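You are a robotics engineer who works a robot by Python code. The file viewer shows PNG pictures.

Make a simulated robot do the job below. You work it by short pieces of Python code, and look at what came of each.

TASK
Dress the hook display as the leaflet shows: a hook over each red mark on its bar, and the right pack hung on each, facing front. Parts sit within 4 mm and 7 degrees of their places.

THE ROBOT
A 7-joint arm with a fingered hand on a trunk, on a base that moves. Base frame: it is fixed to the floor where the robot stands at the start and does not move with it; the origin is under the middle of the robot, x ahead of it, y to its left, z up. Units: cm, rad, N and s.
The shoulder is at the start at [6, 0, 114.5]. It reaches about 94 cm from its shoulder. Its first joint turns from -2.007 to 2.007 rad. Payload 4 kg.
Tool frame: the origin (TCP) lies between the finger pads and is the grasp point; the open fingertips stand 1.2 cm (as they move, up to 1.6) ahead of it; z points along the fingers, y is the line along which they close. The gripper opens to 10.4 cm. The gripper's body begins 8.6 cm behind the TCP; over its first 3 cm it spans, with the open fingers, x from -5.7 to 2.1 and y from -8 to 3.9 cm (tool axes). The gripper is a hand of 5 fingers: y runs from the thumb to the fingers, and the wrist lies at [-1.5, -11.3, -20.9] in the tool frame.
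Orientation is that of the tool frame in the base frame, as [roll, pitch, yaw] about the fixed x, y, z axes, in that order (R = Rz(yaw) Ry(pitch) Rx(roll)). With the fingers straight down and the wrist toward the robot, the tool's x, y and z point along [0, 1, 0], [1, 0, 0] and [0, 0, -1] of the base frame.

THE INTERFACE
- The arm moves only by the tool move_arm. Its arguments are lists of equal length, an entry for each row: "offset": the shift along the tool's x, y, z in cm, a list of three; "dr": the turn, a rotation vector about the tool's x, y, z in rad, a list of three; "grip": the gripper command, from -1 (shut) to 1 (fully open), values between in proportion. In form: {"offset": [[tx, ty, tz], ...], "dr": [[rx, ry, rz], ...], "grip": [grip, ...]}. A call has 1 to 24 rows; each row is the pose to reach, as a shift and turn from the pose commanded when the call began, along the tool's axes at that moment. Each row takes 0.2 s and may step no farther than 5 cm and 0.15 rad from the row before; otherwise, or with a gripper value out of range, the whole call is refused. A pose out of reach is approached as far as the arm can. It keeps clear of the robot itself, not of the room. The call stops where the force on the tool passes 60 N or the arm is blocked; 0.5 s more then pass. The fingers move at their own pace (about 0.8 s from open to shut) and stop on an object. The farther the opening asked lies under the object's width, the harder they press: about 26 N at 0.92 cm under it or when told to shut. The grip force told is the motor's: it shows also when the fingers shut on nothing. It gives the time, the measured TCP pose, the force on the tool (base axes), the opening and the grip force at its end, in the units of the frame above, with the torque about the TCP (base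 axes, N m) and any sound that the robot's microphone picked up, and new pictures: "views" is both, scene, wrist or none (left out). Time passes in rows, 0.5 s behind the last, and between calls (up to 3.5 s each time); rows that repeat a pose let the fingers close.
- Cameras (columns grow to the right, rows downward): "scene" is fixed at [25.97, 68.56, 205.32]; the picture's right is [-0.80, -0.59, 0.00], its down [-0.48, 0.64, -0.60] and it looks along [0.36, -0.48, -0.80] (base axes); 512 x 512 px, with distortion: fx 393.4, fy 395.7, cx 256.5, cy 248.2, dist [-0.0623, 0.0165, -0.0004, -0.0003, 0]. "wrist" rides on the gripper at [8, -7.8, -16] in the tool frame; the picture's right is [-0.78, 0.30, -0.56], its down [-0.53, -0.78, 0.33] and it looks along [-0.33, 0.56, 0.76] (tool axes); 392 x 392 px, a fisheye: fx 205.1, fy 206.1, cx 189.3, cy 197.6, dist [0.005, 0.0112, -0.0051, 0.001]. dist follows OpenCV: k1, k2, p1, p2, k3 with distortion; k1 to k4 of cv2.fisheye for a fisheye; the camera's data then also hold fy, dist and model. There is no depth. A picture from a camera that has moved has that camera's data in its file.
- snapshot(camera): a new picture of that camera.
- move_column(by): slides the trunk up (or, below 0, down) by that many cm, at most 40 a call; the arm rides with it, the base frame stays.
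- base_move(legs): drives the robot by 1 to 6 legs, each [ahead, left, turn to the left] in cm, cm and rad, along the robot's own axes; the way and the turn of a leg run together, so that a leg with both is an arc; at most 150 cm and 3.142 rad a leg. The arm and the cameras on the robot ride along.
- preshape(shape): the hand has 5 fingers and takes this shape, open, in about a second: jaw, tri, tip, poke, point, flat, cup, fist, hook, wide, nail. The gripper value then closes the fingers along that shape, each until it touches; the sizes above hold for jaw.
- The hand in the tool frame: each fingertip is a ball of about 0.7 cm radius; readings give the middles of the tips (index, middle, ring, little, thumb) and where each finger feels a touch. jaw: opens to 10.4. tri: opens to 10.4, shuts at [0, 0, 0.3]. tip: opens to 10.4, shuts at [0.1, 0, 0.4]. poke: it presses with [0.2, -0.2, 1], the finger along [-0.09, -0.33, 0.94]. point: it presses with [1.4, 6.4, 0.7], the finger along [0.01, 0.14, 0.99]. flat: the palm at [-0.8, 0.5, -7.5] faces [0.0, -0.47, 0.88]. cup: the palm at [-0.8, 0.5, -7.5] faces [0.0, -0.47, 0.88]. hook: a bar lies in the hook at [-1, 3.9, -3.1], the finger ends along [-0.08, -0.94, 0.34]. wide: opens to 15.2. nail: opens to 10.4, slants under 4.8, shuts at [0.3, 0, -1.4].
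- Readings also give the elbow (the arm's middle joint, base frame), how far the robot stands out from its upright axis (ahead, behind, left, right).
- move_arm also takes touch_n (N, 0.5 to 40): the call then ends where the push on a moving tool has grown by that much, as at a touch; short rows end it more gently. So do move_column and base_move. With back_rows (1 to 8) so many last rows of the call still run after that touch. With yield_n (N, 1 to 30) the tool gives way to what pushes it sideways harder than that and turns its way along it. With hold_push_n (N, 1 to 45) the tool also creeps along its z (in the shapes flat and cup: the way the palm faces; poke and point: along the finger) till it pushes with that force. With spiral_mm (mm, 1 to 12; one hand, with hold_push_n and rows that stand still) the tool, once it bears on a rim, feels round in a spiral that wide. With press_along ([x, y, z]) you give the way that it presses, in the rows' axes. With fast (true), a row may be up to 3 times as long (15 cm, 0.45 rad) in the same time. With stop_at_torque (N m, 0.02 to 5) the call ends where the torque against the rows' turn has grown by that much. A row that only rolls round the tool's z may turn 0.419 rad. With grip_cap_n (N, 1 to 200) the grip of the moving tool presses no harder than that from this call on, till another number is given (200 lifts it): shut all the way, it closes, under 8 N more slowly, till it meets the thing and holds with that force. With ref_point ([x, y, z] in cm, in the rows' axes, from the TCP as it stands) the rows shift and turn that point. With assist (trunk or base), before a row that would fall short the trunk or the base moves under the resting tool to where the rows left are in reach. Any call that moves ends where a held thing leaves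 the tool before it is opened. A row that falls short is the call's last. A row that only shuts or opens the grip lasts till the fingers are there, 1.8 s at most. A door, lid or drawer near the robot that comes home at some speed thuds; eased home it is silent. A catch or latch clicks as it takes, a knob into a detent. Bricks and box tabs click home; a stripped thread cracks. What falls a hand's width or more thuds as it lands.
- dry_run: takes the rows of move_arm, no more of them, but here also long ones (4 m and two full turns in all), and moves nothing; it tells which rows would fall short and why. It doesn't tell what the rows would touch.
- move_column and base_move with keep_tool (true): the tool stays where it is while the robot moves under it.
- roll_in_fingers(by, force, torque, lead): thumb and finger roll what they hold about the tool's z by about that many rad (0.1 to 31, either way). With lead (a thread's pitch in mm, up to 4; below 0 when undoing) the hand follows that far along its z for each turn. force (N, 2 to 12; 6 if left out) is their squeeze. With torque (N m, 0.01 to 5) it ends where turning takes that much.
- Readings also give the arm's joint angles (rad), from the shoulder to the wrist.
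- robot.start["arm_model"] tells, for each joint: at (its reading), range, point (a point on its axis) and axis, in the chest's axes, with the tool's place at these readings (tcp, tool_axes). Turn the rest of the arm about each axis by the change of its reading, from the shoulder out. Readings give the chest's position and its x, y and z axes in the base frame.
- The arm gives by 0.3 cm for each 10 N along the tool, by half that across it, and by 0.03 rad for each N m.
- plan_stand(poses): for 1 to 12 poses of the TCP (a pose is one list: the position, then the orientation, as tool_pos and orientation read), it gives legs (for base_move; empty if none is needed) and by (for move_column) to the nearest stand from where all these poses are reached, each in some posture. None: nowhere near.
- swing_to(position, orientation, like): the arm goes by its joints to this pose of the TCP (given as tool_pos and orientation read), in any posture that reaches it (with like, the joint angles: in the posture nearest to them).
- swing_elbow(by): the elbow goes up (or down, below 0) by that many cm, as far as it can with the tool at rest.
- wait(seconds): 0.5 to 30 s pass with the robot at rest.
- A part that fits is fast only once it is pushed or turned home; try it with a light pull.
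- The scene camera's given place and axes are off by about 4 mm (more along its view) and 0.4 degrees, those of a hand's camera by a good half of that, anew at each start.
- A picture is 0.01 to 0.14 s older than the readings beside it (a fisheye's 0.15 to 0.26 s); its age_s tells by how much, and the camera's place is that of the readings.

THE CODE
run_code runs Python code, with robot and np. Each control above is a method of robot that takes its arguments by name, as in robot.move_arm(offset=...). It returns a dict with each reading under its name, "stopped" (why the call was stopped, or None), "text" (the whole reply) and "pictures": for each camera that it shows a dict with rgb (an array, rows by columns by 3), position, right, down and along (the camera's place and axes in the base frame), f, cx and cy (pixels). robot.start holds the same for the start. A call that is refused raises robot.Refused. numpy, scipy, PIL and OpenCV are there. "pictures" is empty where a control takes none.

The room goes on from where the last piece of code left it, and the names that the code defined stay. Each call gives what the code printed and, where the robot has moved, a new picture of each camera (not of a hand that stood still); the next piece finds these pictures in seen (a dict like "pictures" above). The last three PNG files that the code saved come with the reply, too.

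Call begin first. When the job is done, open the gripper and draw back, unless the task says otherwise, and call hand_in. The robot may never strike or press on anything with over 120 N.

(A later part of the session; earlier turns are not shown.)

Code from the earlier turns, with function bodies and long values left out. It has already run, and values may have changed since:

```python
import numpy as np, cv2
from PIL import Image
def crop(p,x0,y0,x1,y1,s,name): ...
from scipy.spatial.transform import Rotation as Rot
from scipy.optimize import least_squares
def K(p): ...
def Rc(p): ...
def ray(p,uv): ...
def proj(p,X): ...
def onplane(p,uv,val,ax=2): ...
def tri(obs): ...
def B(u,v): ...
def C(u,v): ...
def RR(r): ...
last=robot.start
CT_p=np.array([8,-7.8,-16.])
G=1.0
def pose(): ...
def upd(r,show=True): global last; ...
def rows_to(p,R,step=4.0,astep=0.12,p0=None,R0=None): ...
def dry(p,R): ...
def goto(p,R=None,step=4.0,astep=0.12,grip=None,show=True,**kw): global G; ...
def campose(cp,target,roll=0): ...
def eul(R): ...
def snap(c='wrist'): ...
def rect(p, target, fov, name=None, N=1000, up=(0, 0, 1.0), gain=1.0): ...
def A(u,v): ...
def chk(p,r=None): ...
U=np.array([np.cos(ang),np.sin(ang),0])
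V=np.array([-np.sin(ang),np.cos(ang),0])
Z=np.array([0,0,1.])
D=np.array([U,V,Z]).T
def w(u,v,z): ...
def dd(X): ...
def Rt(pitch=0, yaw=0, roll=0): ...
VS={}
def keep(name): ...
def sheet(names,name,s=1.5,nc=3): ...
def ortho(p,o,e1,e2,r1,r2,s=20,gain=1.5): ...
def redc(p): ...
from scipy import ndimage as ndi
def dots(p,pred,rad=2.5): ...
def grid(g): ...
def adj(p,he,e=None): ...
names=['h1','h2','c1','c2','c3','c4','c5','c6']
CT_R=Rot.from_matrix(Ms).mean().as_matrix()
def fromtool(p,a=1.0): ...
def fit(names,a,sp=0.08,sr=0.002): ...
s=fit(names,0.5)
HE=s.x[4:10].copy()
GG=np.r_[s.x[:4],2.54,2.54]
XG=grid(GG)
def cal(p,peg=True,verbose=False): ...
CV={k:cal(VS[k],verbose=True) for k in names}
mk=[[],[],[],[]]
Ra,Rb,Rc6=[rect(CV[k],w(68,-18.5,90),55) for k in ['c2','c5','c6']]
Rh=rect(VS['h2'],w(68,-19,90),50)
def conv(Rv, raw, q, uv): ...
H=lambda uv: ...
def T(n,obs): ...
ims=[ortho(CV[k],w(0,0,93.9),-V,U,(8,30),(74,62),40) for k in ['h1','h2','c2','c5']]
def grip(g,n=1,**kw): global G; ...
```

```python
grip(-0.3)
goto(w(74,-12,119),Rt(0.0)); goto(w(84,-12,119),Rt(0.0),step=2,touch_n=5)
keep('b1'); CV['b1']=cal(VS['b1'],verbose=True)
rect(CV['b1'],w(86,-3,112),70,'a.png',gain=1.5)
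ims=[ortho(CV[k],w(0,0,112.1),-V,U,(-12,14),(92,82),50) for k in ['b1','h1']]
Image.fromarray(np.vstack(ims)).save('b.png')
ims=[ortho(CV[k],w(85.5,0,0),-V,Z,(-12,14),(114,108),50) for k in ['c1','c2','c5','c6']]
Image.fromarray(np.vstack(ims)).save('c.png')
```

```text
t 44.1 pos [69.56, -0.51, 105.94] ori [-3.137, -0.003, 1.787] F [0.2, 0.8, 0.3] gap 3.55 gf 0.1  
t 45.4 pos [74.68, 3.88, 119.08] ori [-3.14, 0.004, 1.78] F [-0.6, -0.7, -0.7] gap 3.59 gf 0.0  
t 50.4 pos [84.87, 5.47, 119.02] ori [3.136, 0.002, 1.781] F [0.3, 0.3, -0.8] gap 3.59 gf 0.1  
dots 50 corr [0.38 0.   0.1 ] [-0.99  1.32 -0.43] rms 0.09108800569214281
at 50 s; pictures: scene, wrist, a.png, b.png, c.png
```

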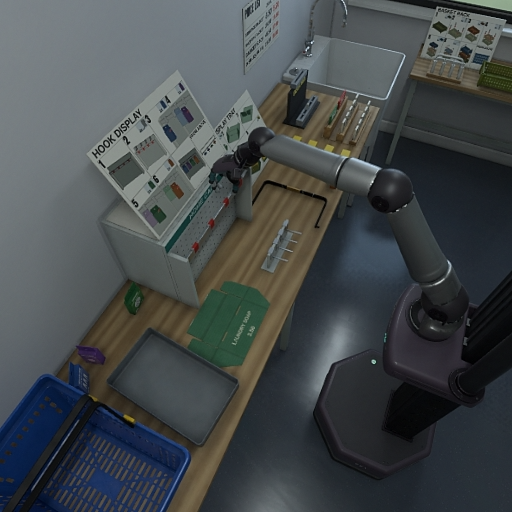

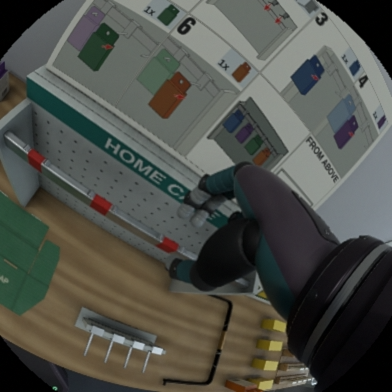

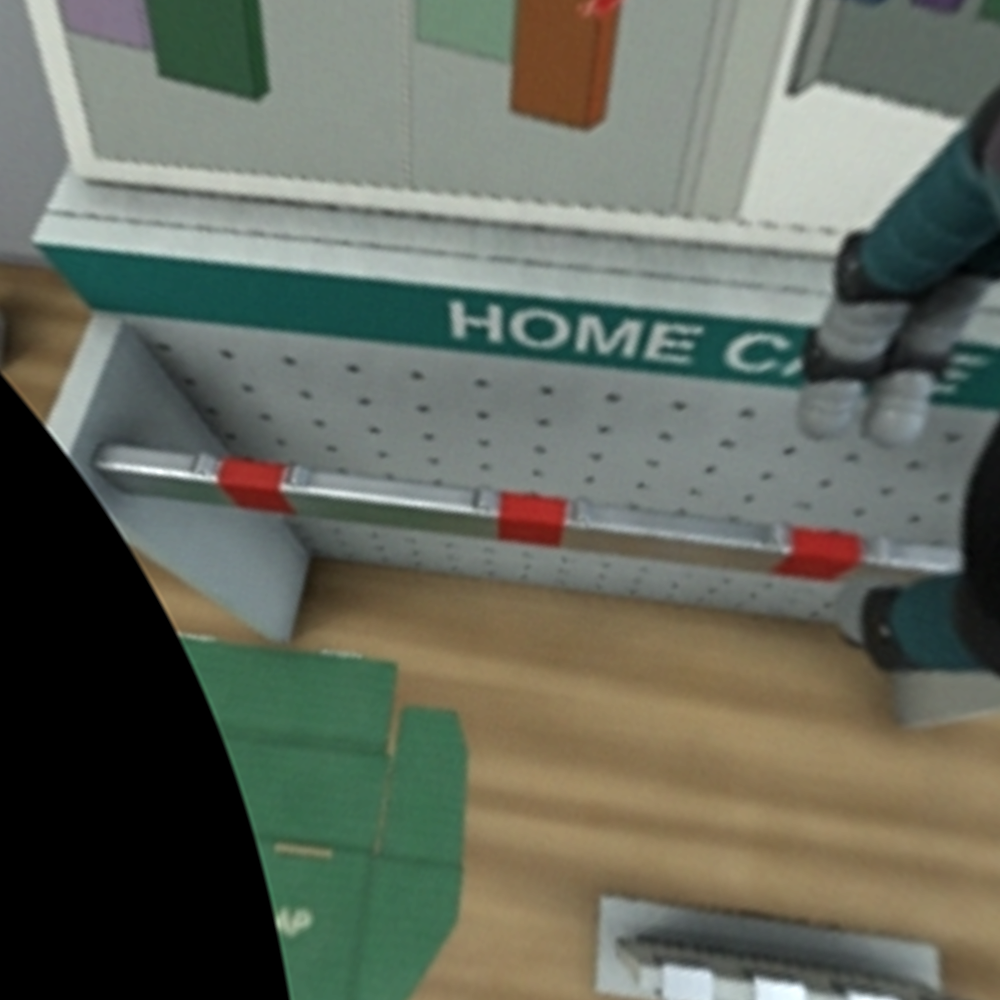

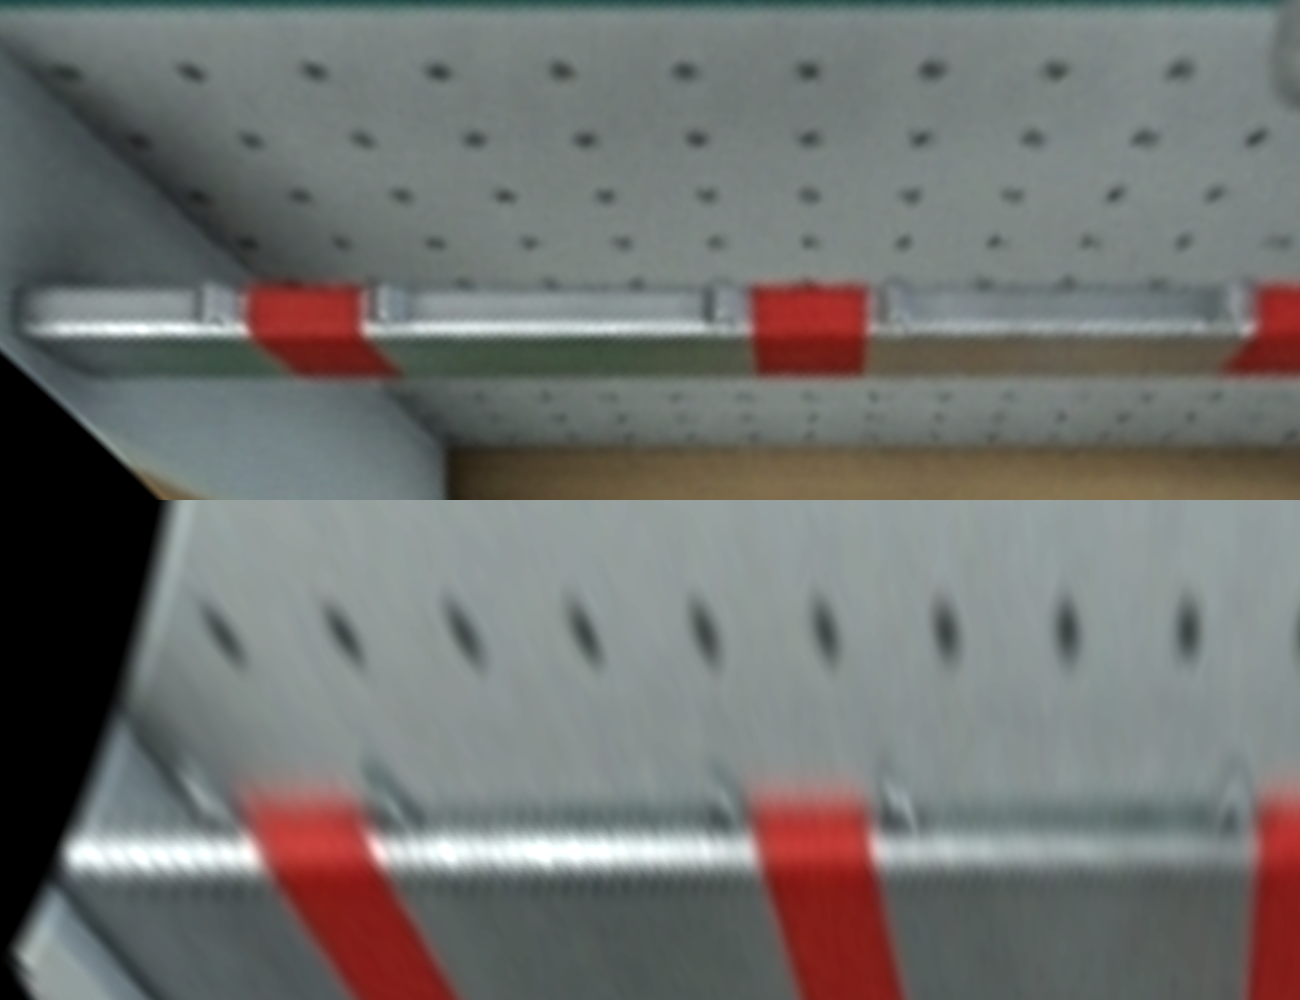

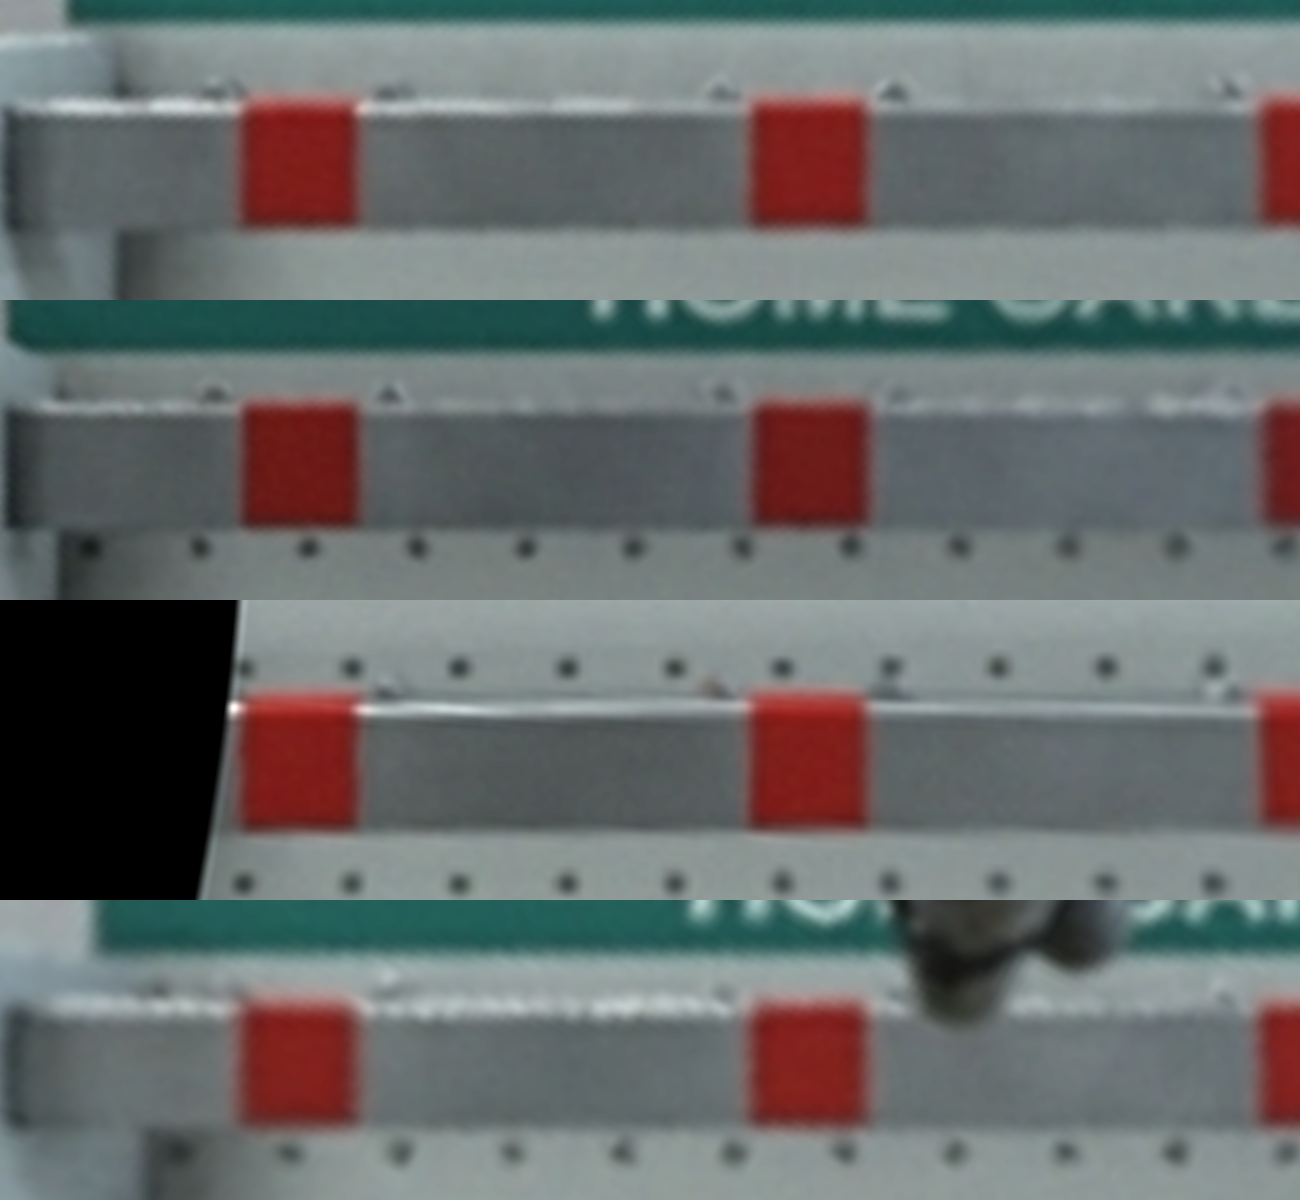

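```python
def tool_from(q):
    # tool pose implied by a calibrated (dot-corrected) picture
    M=Rc(q)@Rot.from_rotvec(HE[3:]).as_matrix().T
    pos=q['position']-M@HE[:3]; R=M@CT_R.T
    return pos-R@CT_p,R
def look(name,verbose=True,peg=True):
    keep(name); q=CV[name]=cal(VS[name],peg=peg,verbose=verbose)
    p,R=tool_from(q)
    if verbose: print(name,'tool(disp)',dd(p),'reading',dd(last['tool_pos']),'rot vs Rt0 mrad',dd(Rot.from_matrix(R@Rt(0).T).as_rotvec())*1000)
    return q
def over(v,name,pts=(),lines=(),r=3):
    im=v['rgb'].copy()
    for X in pts:
        a=proj(v,X); cv2.circle(im,(int(round(a[0])),int(round(a[1]))),r,(255,0,255),-1)
    for L in lines:
        a=proj(v,np.array(L)); cv2.polylines(im,[np.round(a).astype(np.int32)],False,(0,255,0),1,cv2.LINE_AA)
    if name: Image.fromarray(im).save(name)
    return im
def tips(q):
    p,R=tool_from(q); return p+np.array(q['rd']['fingertips'])@R.T
goto(w(72,-13,116),Rt(0)); goto(w(69.1,-14.62,100),Rt(0)); look('g0')
goto(w(69.1,-14.62,95.5),Rt(0),step=2); q=look('g1')
def hooktop(u,v,z): return [w(u+a,v+b,z) for a,b in [(-.72,-1.2),(.72,-1.2),(.72,1.2),(-.72,1.2),(-.72,-1.2)]]
v=rect(q,w(69,-14.6,93),45,gain=1.6); over(v,'a.png',tips(q),[hooktop(69.1,-14.62-4.57*i,93.33) for i in range(4)]);
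```

```text
t 51.8 pos [72.93, 2.39, 115.9] ori [3.14, -0.007, 1.778] F [-0.1, 0.0, -0.3] gap 3.59 gf 0.0  
t 53.6 pos [70.84, -0.13, 100.36] ori [-3.136, 0.006, 1.781] F [0.5, 0.1, 0.6] gap 3.59 gf 0.1  
dots 116 corr [ 0.13  0.02 -0.25] [-1.04 -0.32 -1.69] rms 0.05413200344722747
g0 tool(disp) [ 69.25 -14.8  100.06] reading [ 69.26 -14.86 100.36] rot vs Rt0 mrad [-6.18  5.52 -1.18]
t 54.6 pos [70.7, 0.09, 95.51] ori [3.14, 0.003, 1.781] F [0.4, -0.1, 0.0] gap 3.59 gf 0.0  
dots 108 corr [ 0.12  0.05 -0.18] [ 1.39  1.83 -1.47] rms 0.05659126863302788
g1 tool(disp) [ 69.16 -14.52  95.26] reading [ 69.17 -14.61  95.51] rot vs Rt0 mrad [-1.35  0.37 -1.35]
at 55 s; pictures: scene, wrist, a.png
```

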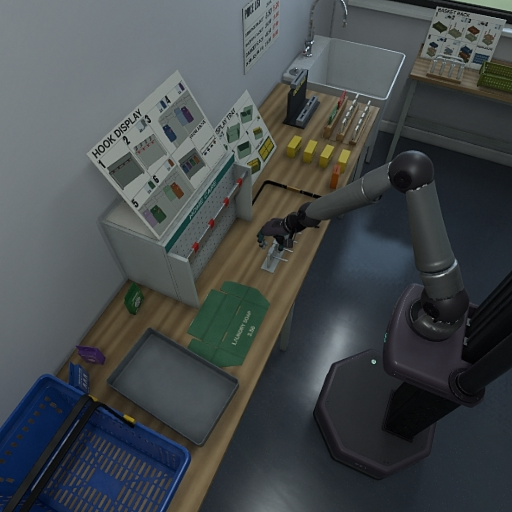

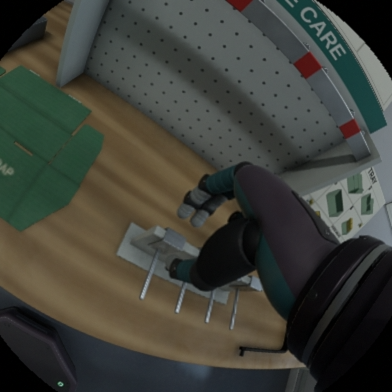

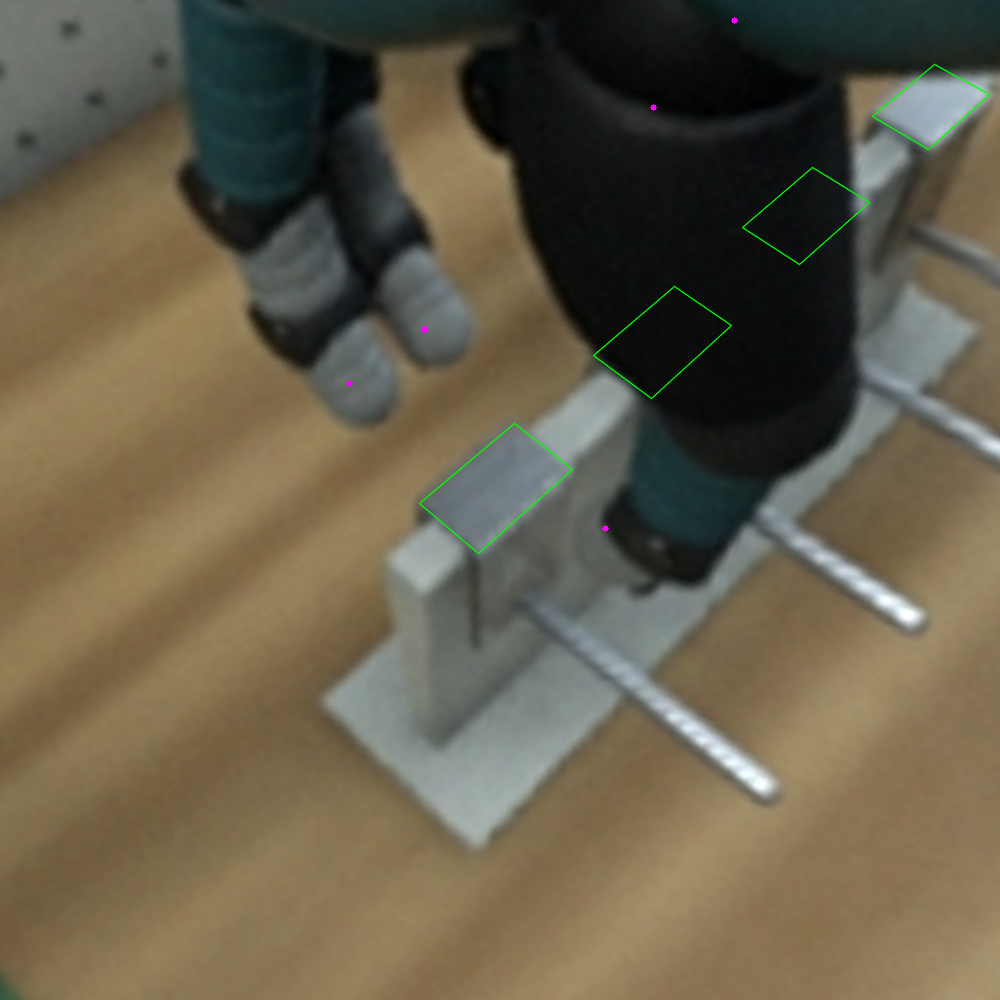

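```python
def rel(du=0,dv=0,dz=0,step=1.0,rot=None,grip=None,astep=0.08,hold=0,**kw):
    global G
    if grip is not None: G=grip
    R=pose()[1]; d=R.T@w(du,dv,dz); rv=np.zeros(3) if rot is None else R.T@w(*rot)
    n=int(min(24-hold,max(1,np.ceil(np.linalg.norm(d)/step),np.ceil(np.linalg.norm(rv)/astep))))
    o=[list(d*(i+1)/n) for i in range(n)]; r=[list(rv*(i+1)/n) for i in range(n)]
    o+=[o[-1]]*hold; r+=[r[-1]]*hold
    res=upd(robot.move_arm(offset=o,dr=r,grip=[G]*len(o),**kw),False)
    print('t',res['time_s'],'disp',dd(res['tool_pos']),'F',dd(res['ft_force']),'T',dd(res['ft_torque']),'gap',res['finger_gap'],'gf',res['grip_force'],res['stopped'] or '')
    return res
rel(-0.06,-0.08,-2.5,touch_n=4)
r=grip(-1,grip_cap_n=8); print(r['text'])
q=look('g2')
v=rect(q,w(69,-14.6,93),45,gain=1.6); over(v,'a.png',tips(q),[hooktop(69.1,-14.62-4.57*i,93.33) for i in range(4)]);
```

```text
t 56.2 disp [ 68.93 -14.51  93.04] F [-0.04  0.31 -0.2 ] T [-0.04 -0.    0.  ] gap 3.59 gf 0.0 
t 58.4 pos [70.48, 0.16, 93.05] ori [3.14, 0.003, 1.781] F [1.2, 0.1, 0.6] gap 1.0 gf 8.0  
time_s: 58.4
tool_pos: [70.48, 0.16, 93.05]
orientation: [3.14, 0.003, 1.781]
ft_force: [1.2, 0.1, 0.6]
mean force: [1.0, 0.21, 0.17]
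ft_torque: [0.0, -0.02, -0.01]
finger_gap: 1.0
grip_force: 8.0
shape: tri
fingertips: [[0.89, 1.5, 0.47], [-0.93, 1.59, 0.39], [-2.38, -0.78, -6.05], [-3.55, -0.84, -6.73], [0.0, -0.98, 0.32]]
touch: [[0.85, 0.95, 0.5], [-0.89, 1.04, 0.4], -, -, [0.05, -0.48, 0.22]]
joint angles: [0.555, 0.759, 0.332, 1.792, 0.386, 0.003, -0.77]
elbow: [38.89, -8.06, 141.75]
joints allow a turn about the tool's z of: [3.491, -3.142]
trunk travel left (down, up): [-74.5, 24.5]
robot x, y, heading: [10.45, -0.74, 0.211]
stands out: [64.8, 27.6, 27.6, 27.6]
chest position: [10.3, -0.89, 116.46]
chest axes: [[0.9785, 0.2062, -0.0018], [-0.2062, 0.9785, 0.0], [0.0017, 0.0003, 1.0]]
dots 84 corr [ 0.17  0.03 -0.39] [ 0.51  0.59 -1.52] rms 0.04670661893131722
g2 tool(disp) [ 69.07 -14.5   92.59] reading [ 68.97 -14.5   93.05] rot vs Rt0 mrad [-1.52 -2.09 -1.02]
at 58 s; pictures: scene, wrist, a.png
```

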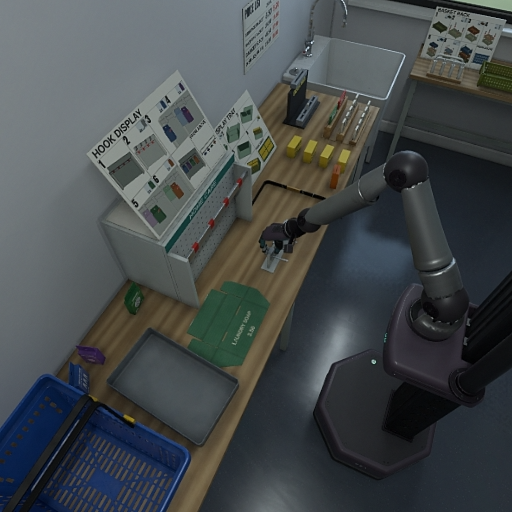

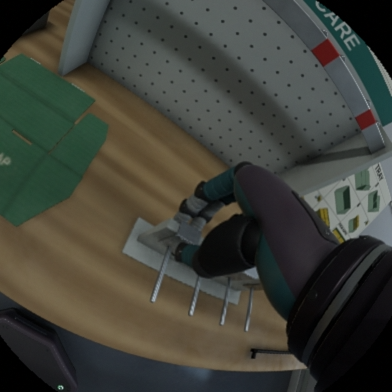

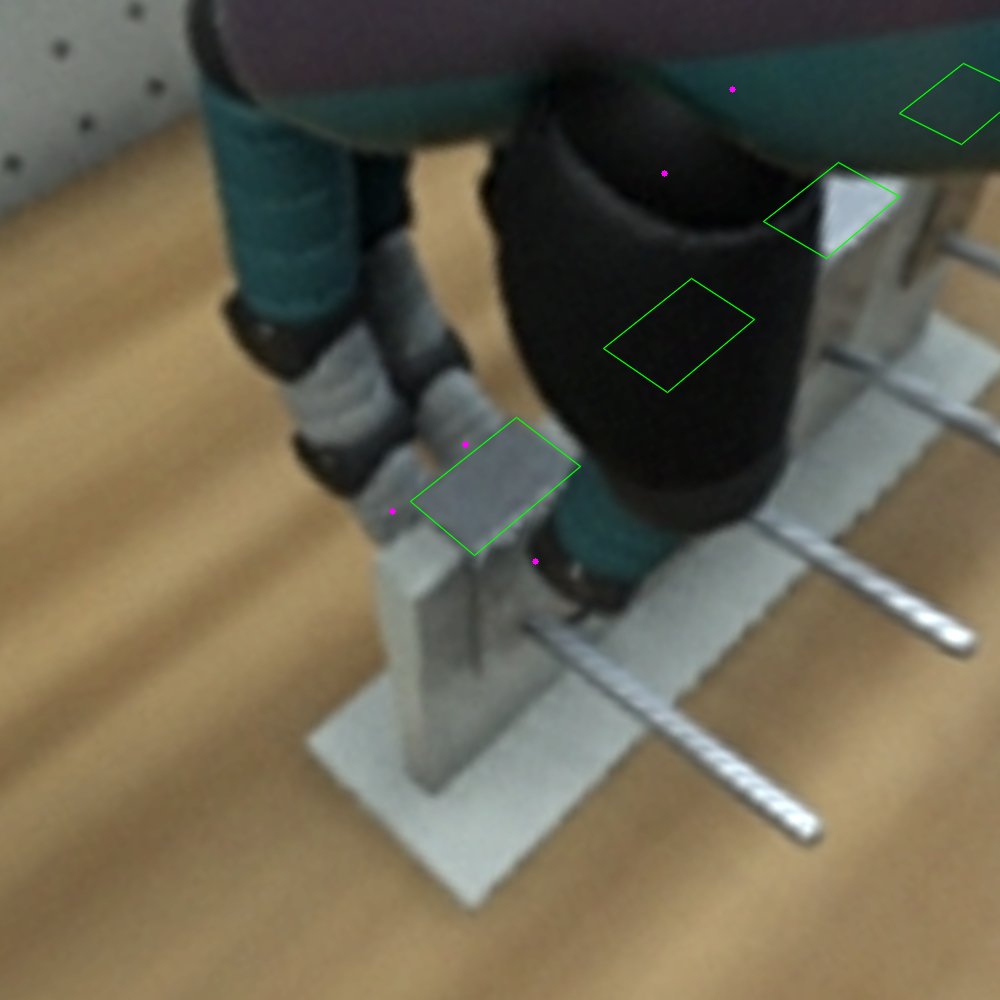

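```python
rel(0.1,0,0,grip_cap_n=14,hold=2)
r=rel(0,0,1.5,step=0.5,touch_n=6)
r=rel(0,0,5,step=1,touch_n=6); print(r['fingertips'],r.get('touch'))
q=look('g3')
def hookmodel():
    # origin: centre of the top face; axes u,v,z
    L=[[(-.72,-1.2,0),(.72,-1.2,0),(.72,1.2,0),(-.72,1.2,0),(-.72,-1.2,0)],[(-.72,1.2,0),(-.72,1.2,-4.3),(-.72,-1.2,-4.3)],[(-.72,0,-3.48),(-6.7,0,-2.7)],[(.72,1.2,0),(.72,1.2,-2)]]
    return [np.array(l,float) for l in L]
def hooklines(o,Rm=np.eye(3)): return [(l@Rm.T+o)@D.T for l in hookmodel()]
p2,R2=tool_from(CV['g2']); p3,R3=tool_from(q)
o=np.array([69.1,-14.62,93.33])+dd(p3-p2)
v=rect(q,w(*o)-Z*2,40,gain=1.6); over(v,'a.png',tips(q),hooklines(o)); Image.fromarray(v['rgb']).save('b.png')
```

```text
t 59.4 disp [ 69.08 -14.5   93.  ] F [-1.47  0.31  0.6 ] T [ 0.05 -0.02  0.03] gap 1.16 gf 13.7 
t 60.8 disp [ 69.06 -14.53  94.35] F [-0.25  0.26 -0.2 ] T [0.03 0.01 0.02] gap 1.16 gf 14.5 
t 63.2 disp [ 69.11 -14.64  99.33] F [-0.87 -0.22 -0.7 ] T [-0.   -0.01  0.  ] gap 1.16 gf 14.0 
[[0.89, 1.46, 0.43], [-0.96, 1.5, 0.33], [-2.53, -0.51, -6.41], [-3.67, -0.52, -7.08], [0.0, -0.98, 0.32]] [[0.93, 0.93, 0.33], [-0.92, 0.96, 0.32], None, None, [-0.09, -0.55, 0.35]]
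dots 70 corr [ 0.07  0.03 -0.49] [-0.05 -0.2  -0.55] rms 0.044234815970924046
g3 tool(disp) [ 69.16 -14.53  98.81] reading [ 69.11 -14.64  99.33] rot vs Rt0 mrad [-2.5  -2.5  -0.94]
at 63 s; pictures: scene, wrist, a.png, b.png
```

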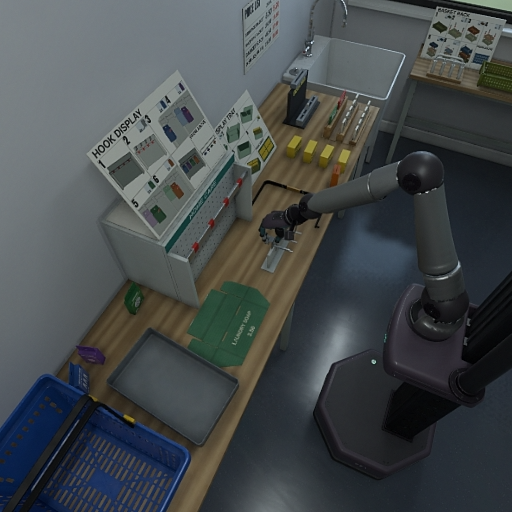

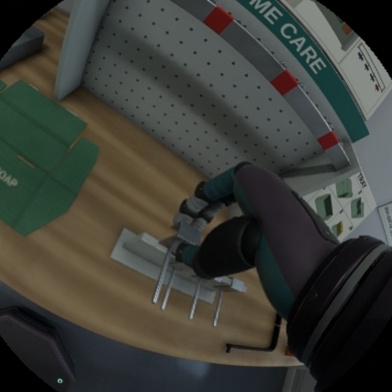

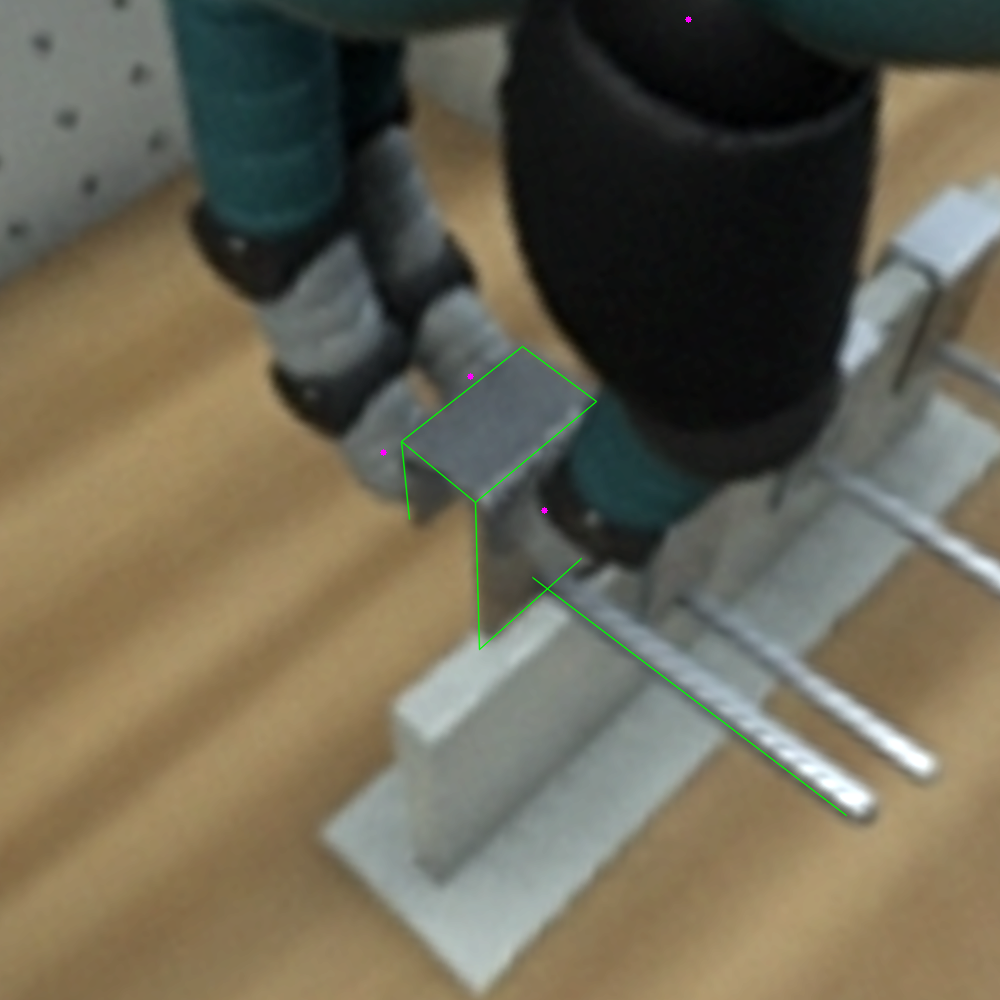

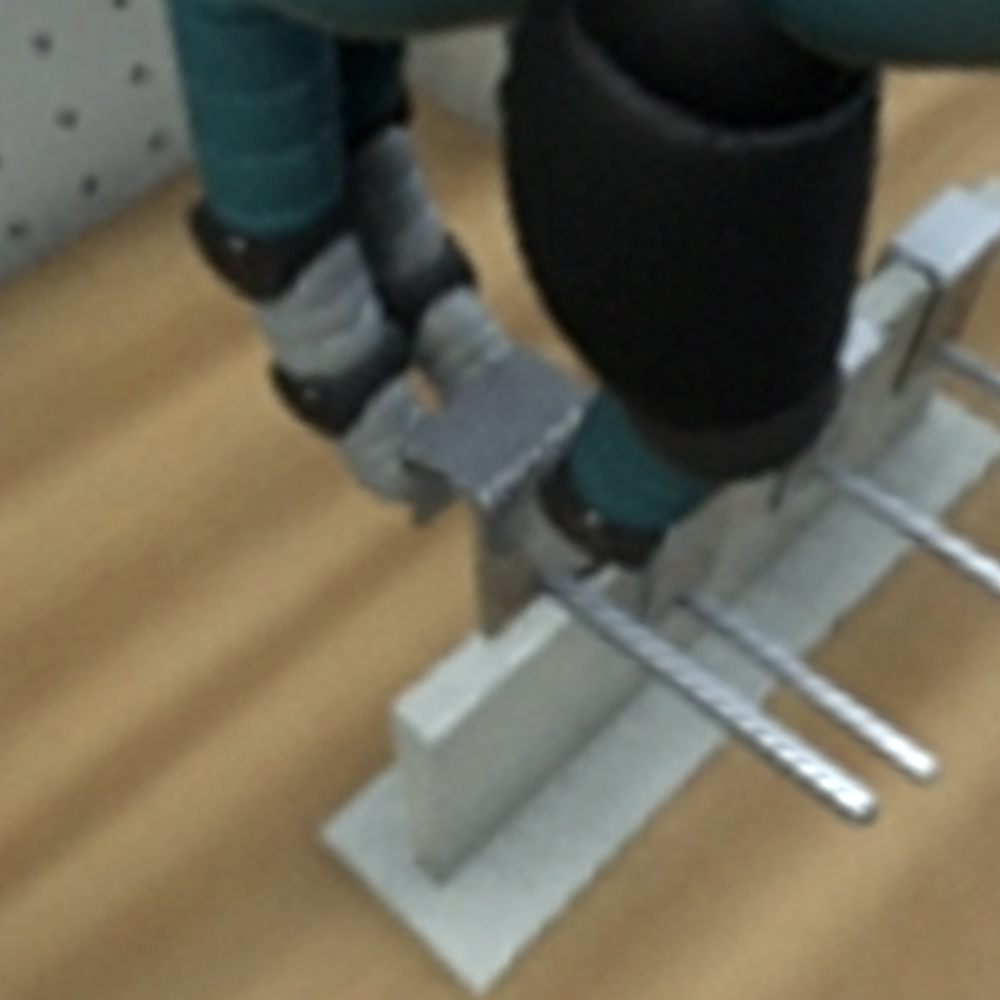

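```python
goto(w(72,-12,118),Rt(0)); goto(w(80,6.1,118),Rt(0))
goto(w(84.3,6.1,117.5),Rt(0),step=1.5,touch_n=4)
q=look('p0')
HO=np.array([0.03,-0.12,0.74])
def barlines(v0): return [[w(85.35,v0+5,111.95),w(85.35,v0-5,111.95)],[w(86.3,v0+5,111.95),w(86.3,v0-5,111.95)],[w(86.3,v0+1.17,111.95),w(85.35,v0+1.17,111.95),w(85.35,v0+1.17,109.45),w(85.35,v0-1.17,109.45),w(85.35,v0-1.17,111.95),w(86.3,v0-1.17,111.95)]]
MV=[6.02,-4.17,-14.36,-24.55]
def showhook(q,i,name='a.png'):
    p,R=tool_from(q); Rm=D.T@R@Rt(0).T@D; o=dd(p)+Rm@HO; print('hook top centre',o)
    v=rect(q,w(*o)-Z*2,45,gain=1.6,N=800); im=over(v,None,(),hooklines(o,Rm)+barlines(MV[i])); Image.fromarray(np.hstack([v['rgb'],im])).save(name)
showhook(q,0)
```

```text
t 64.8 pos [72.95, 3.18, 118.02] ori [-3.139, -0.009, 1.78] F [0.5, -0.7, -0.4] gap 1.16 gf 13.7  
t 66.4 pos [76.92, 22.75, 118.06] ori [3.141, 0.003, 1.777] F [0.1, -0.8, 0.4] gap 1.16 gf 13.8  
t 69.0 pos [81.23, 23.25, 117.47] ori [3.141, 0.001, 1.779] F [-0.1, 0.4, -0.3] gap 1.24 gf 14.5  
few dots 4
p0 tool(disp) [ 84.22   5.91 117.48] reading [ 84.29   5.85 117.47] rot vs Rt0 mrad [-0.5  -0.83 -0.73]
hook top centre [ 84.25   5.79 118.22]
at 69 s; pictures: scene, wrist, a.png
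```

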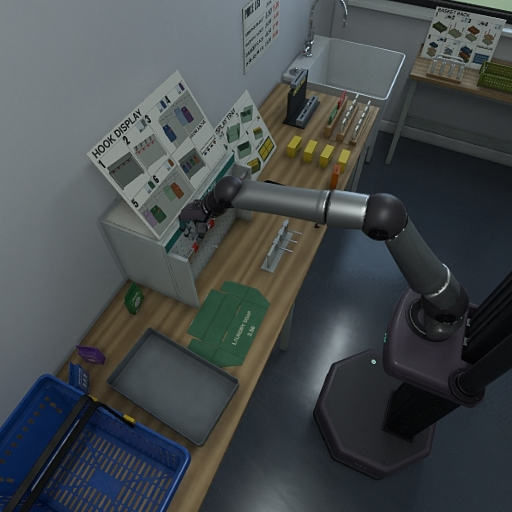

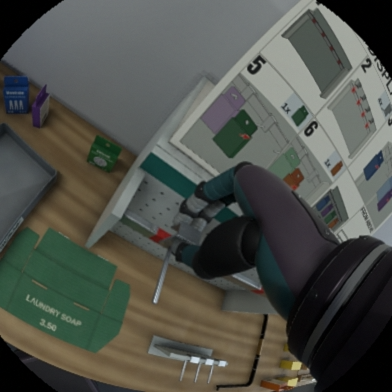

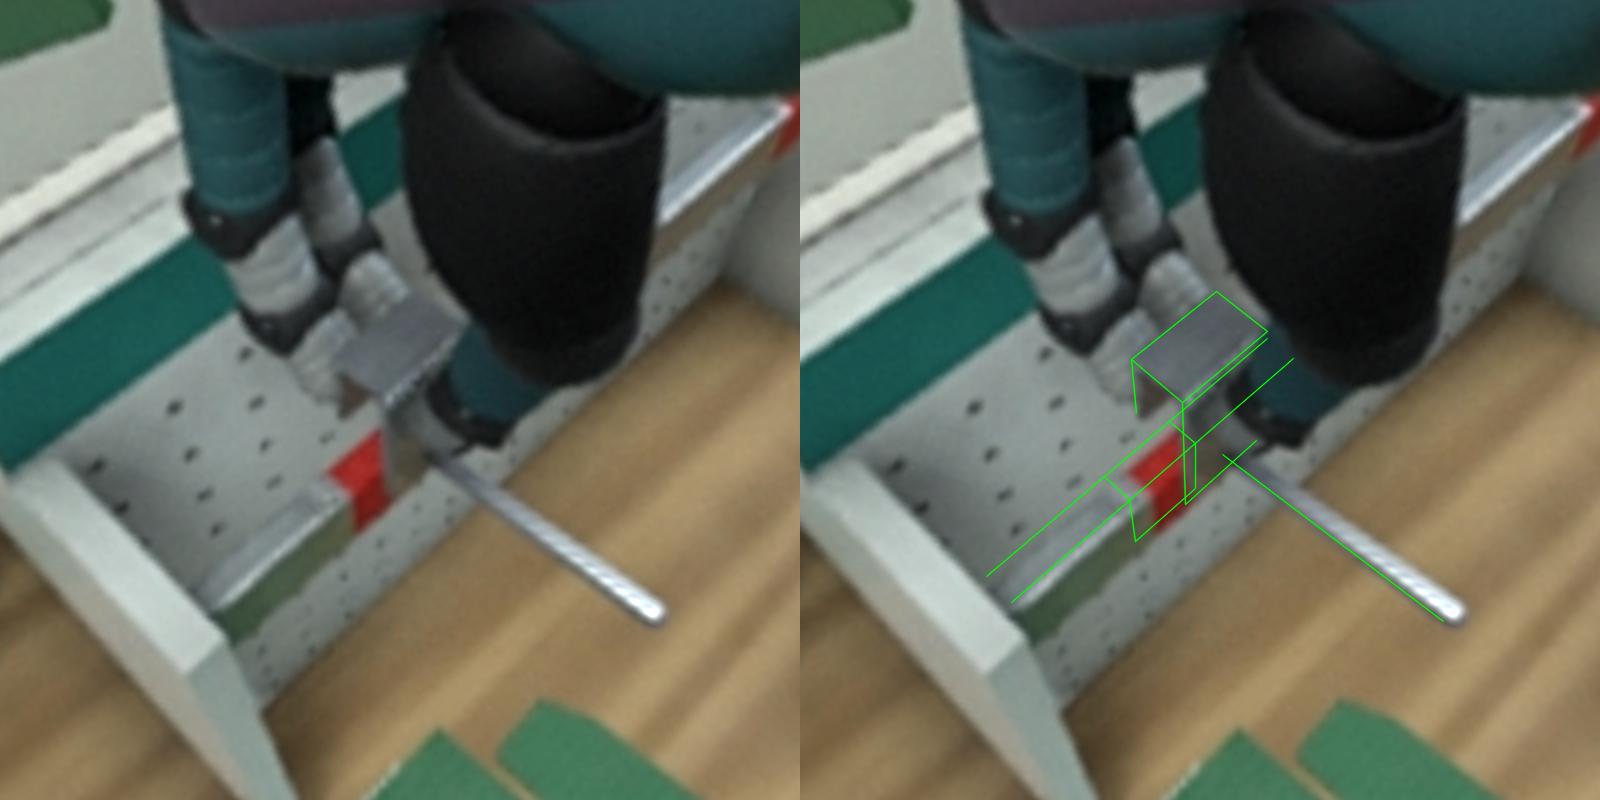

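```python
def detdots(p):
    g=p['rgb'].astype(float).mean(2); L=np.log(g+5)
    dog=ndi.gaussian_filter(L,2.2)-ndi.gaussian_filter(L,0.8)
    mx=(dog==ndi.maximum_filter(dog,5))&(dog>0.03)
    ys,xs=np.nonzero(mx); pts=[]
    for x,y in zip(xs,ys):
        if not(5<x<386 and 5<y<386): continue
        ring=np.array([g[y+dy,x+dx] for dx,dy in [(3,0),(-3,0),(0,3),(0,-3),(2,2),(-2,2),(2,-2),(-2,-2)]])
        if ring.std()/ring.mean()>0.08 or ring.mean()<35: continue
        c=p['rgb'][y-2:y+3,x-2:x+3].reshape(-1,3).mean(0)
        if (c.max()-c.min())/c.mean()>0.25: continue
        a=dog[y-1:y+2,x-1:x+2]
        gx=(a[1,2]-a[1,0])/2; gy=(a[2,1]-a[0,1])/2
        Hh=np.array([[a[1,2]-2*a[1,1]+a[1,0],(a[2,2]-a[2,0]-a[0,2]+a[0,0])/4],[0,a[2,1]-2*a[1,1]+a[0,1]]]); Hh[1,0]=Hh[0,1]
        if np.linalg.det(Hh)<=0: continue
        o=-np.linalg.solve(Hh,[gx,gy])
        if abs(o).max()<1: pts.append([x+o[0],y+o[1]])
    return np.array(pts).reshape(-1,2)
from scipy.spatial import cKDTree
def cal(p,peg=True,verbose=False,sp=0.3,sr=0.003):
    q=adj(fromtool(p,0.5),HE); q['e']=np.zeros(6); q['n']=0
    if not peg: return q
    pts=detdots(p)
    if len(pts)<8: print('no dots'); return q
    tr=cKDTree(pts); best=(-1,None)
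    gs=np.arange(-0.9,0.91,0.15)
    offs=np.array([(a,b,c) for a in gs for b in gs[2:-2] for c in gs])@D.T
    uv=proj(q,(XG[None]-offs[:,None]).reshape(-1,3))
    d,_=tr.query(uv); sc=np.exp(-d**2/2/0.7**2).reshape(len(offs),-1).sum(1)-1.0*(offs**2).sum(1)
    e=np.r_[offs[sc.argmax()],0,0,0]
    for rad in (1.5,1.0):
        d,j=tr.query(proj(adj(q,np.zeros(6),e),XG)); m=d<rad
        if m.sum()<8: print('few dots',m.sum()); return q
        f=lambda e: np.r_[((proj(adj(q,np.zeros(6),e),XG[m])-pts[j[m]])/0.15).ravel(),e/np.r_[[sp]*3,[sr]*3]]
        t=least_squares(f,e,loss='soft_l1',f_scale=1.5,x_scale=np.r_[[.08]*3,[.002]*3]); e=t.x
    if verbose: print('dots',m.sum(),'corr',dd(e[:3]),dd(e[3:])*1000,'med',round(np.median(abs(t.fun))*.15,2),'sd',np.sqrt(np.diag(np.linalg.inv(t.jac.T@t.jac)))[:3])
    q=adj(q,np.zeros(6),e); q['e']=e; q['n']=m.sum(); return q
for k in names+['b1','g0','g1','g2','g3','p0']:
    print(k,end=' '); CV[k]=cal(VS[k],verbose=True)
showhook(CV['p0'],0)
```

```text
h1 code23:10: RuntimeWarning: invalid value encountered in scalar divide
  if ring.std()/ring.mean()>0.08 or ring.mean()<35: continue
dots 116 corr [-0.08 -0.   -0.07] [-0.   -1.1  -1.06] med 0.05 sd [0.02 0.03 0.02]
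h2 dots 131 corr [0. 0. 0.] [ 0. -0.  0.] med 0.22 sd [0.03 0.03 0.04]
c1 dots 109 corr [-0.02 -0.12 -0.14] [ 0.19 -1.98 -0.72] med 0.05 sd [0.03 0.04 0.05]
c2 dots 128 corr [-0.07  0.05  0.03] [0.91 2.47 0.52] med 0.05 sd [0.02 0.03 0.04]
c3 dots 127 corr [ 0.1   0.15 -0.02] [-1.    0.99 -5.31] med 0.05 sd [0.02 0.02 0.03]
c4 dots 85 corr [ 0.03 -0.05  0.05] [ 0.09 -0.66  0.05] med 0.04 sd [0.05 0.06 0.07]
c5 dots 132 corr [0. 0. 0.] [0. 0. 0.] med 0.2 sd [0.04 0.05 0.04]
c6 dots 110 corr [ 0.06 -0.02  0.05] [0.36 0.63 3.2 ] med 0.04 sd [0.03 0.05 0.06]
b1 dots 56 corr [0.34 0.01 0.09] [-0.86 -0.08 -0.55] med 0.08 sd [0.03 0.03 0.02]
g0 dots 117 corr [ 0.13  0.02 -0.25] [-1.17 -0.11 -1.86] med 0.05 sd [0.02 0.02 0.02]
g1 dots 111 corr [ 0.12  0.06 -0.18] [ 1.67  1.54 -1.64] med 0.06 sd [0.02 0.02 0.03]
g2 dots 119 corr [ 0.2   0.09 -0.39] [-0.05  1.17 -2.92] med 0.05 sd [0.01 0.02 0.03]
g3 dots 114 corr [ 0.08  0.06 -0.52] [-0.57 -0.59 -1.17] med 0.05 sd [0.02 0.03 0.02]
p0 dots 14 corr [0.27 0.51 0.02] [-2.45 -1.11 -1.8 ] med 0.14 sd [0.07 0.05 0.06]
hook top centre [ 84.52   6.24 118.27]
at 69 s; pictures: a.png
```

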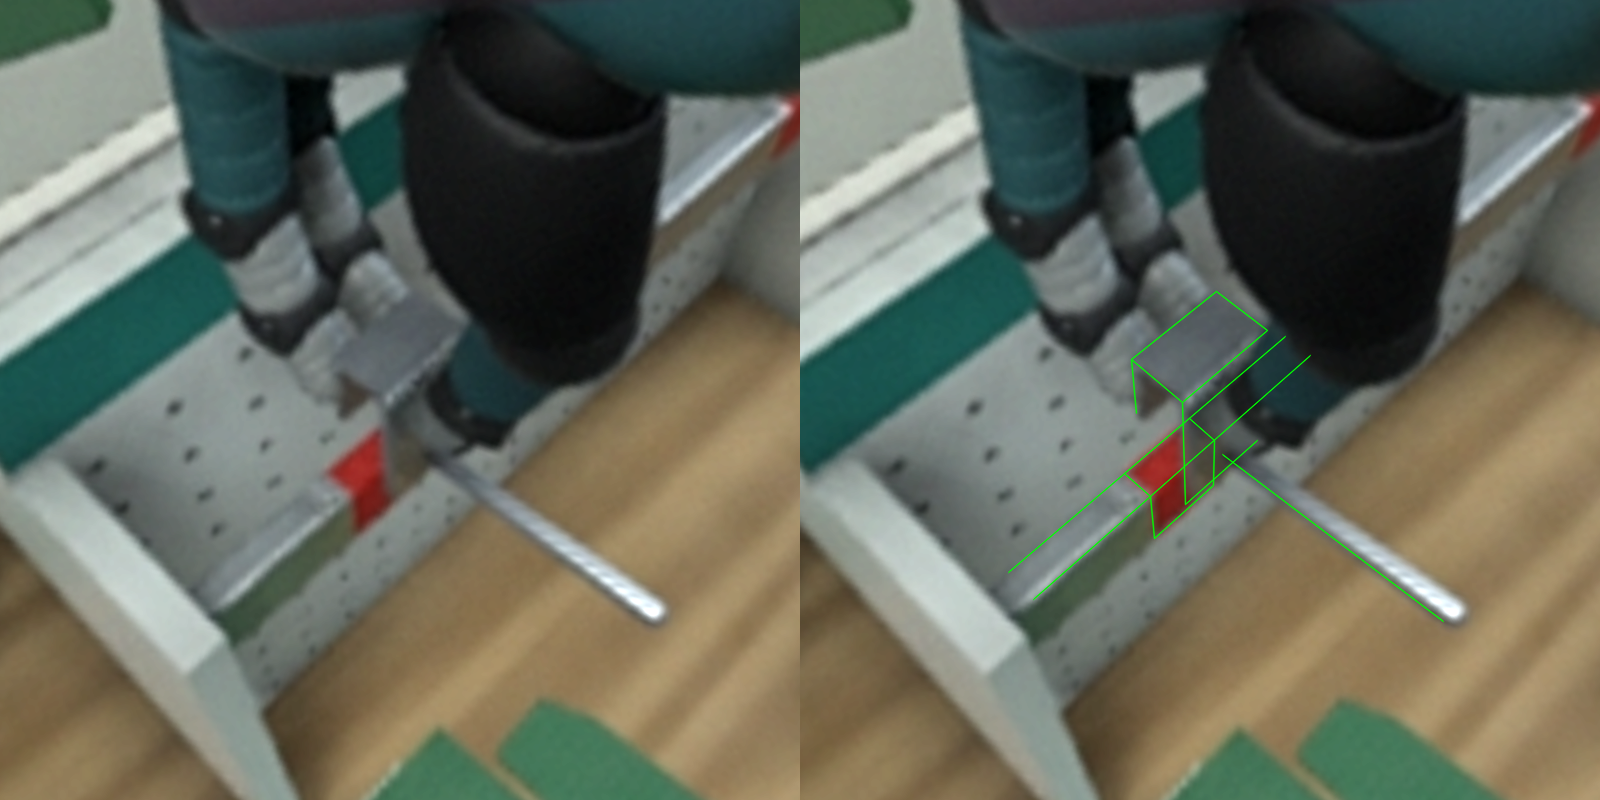

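```python
import warnings; warnings.filterwarnings('ignore')
_ls=least_squares
def least_squares(f,x0,**kw):
    x0=np.array(x0,float); x0[abs(x0)<1e-9]=0
    return _ls(f,x0,**kw)
rel(0.6,-0.2,-3.2,touch_n=3)
q=look('p1'); showhook(q,0)
```

```text
t 70.9 disp [ 85.     5.91 114.26] F [-0.85 -0.64 -0.3 ] T [-0.01  0.04  0.05] gap 1.25 gf 13.8 
dots 15 corr [0.41 0.27 0.02] [-0.55  1.91  0.82] med 0.09 sd [0.06 0.03 0.05]
p1 tool(disp) [ 85.27   6.16 114.16] reading [ 85.     5.91 114.26] rot vs Rt0 mrad [-0.74  1.66  0.34]
hook top centre [ 85.3    6.05 114.9 ]
at 71 s; pictures: scene, wrist, a.png
```

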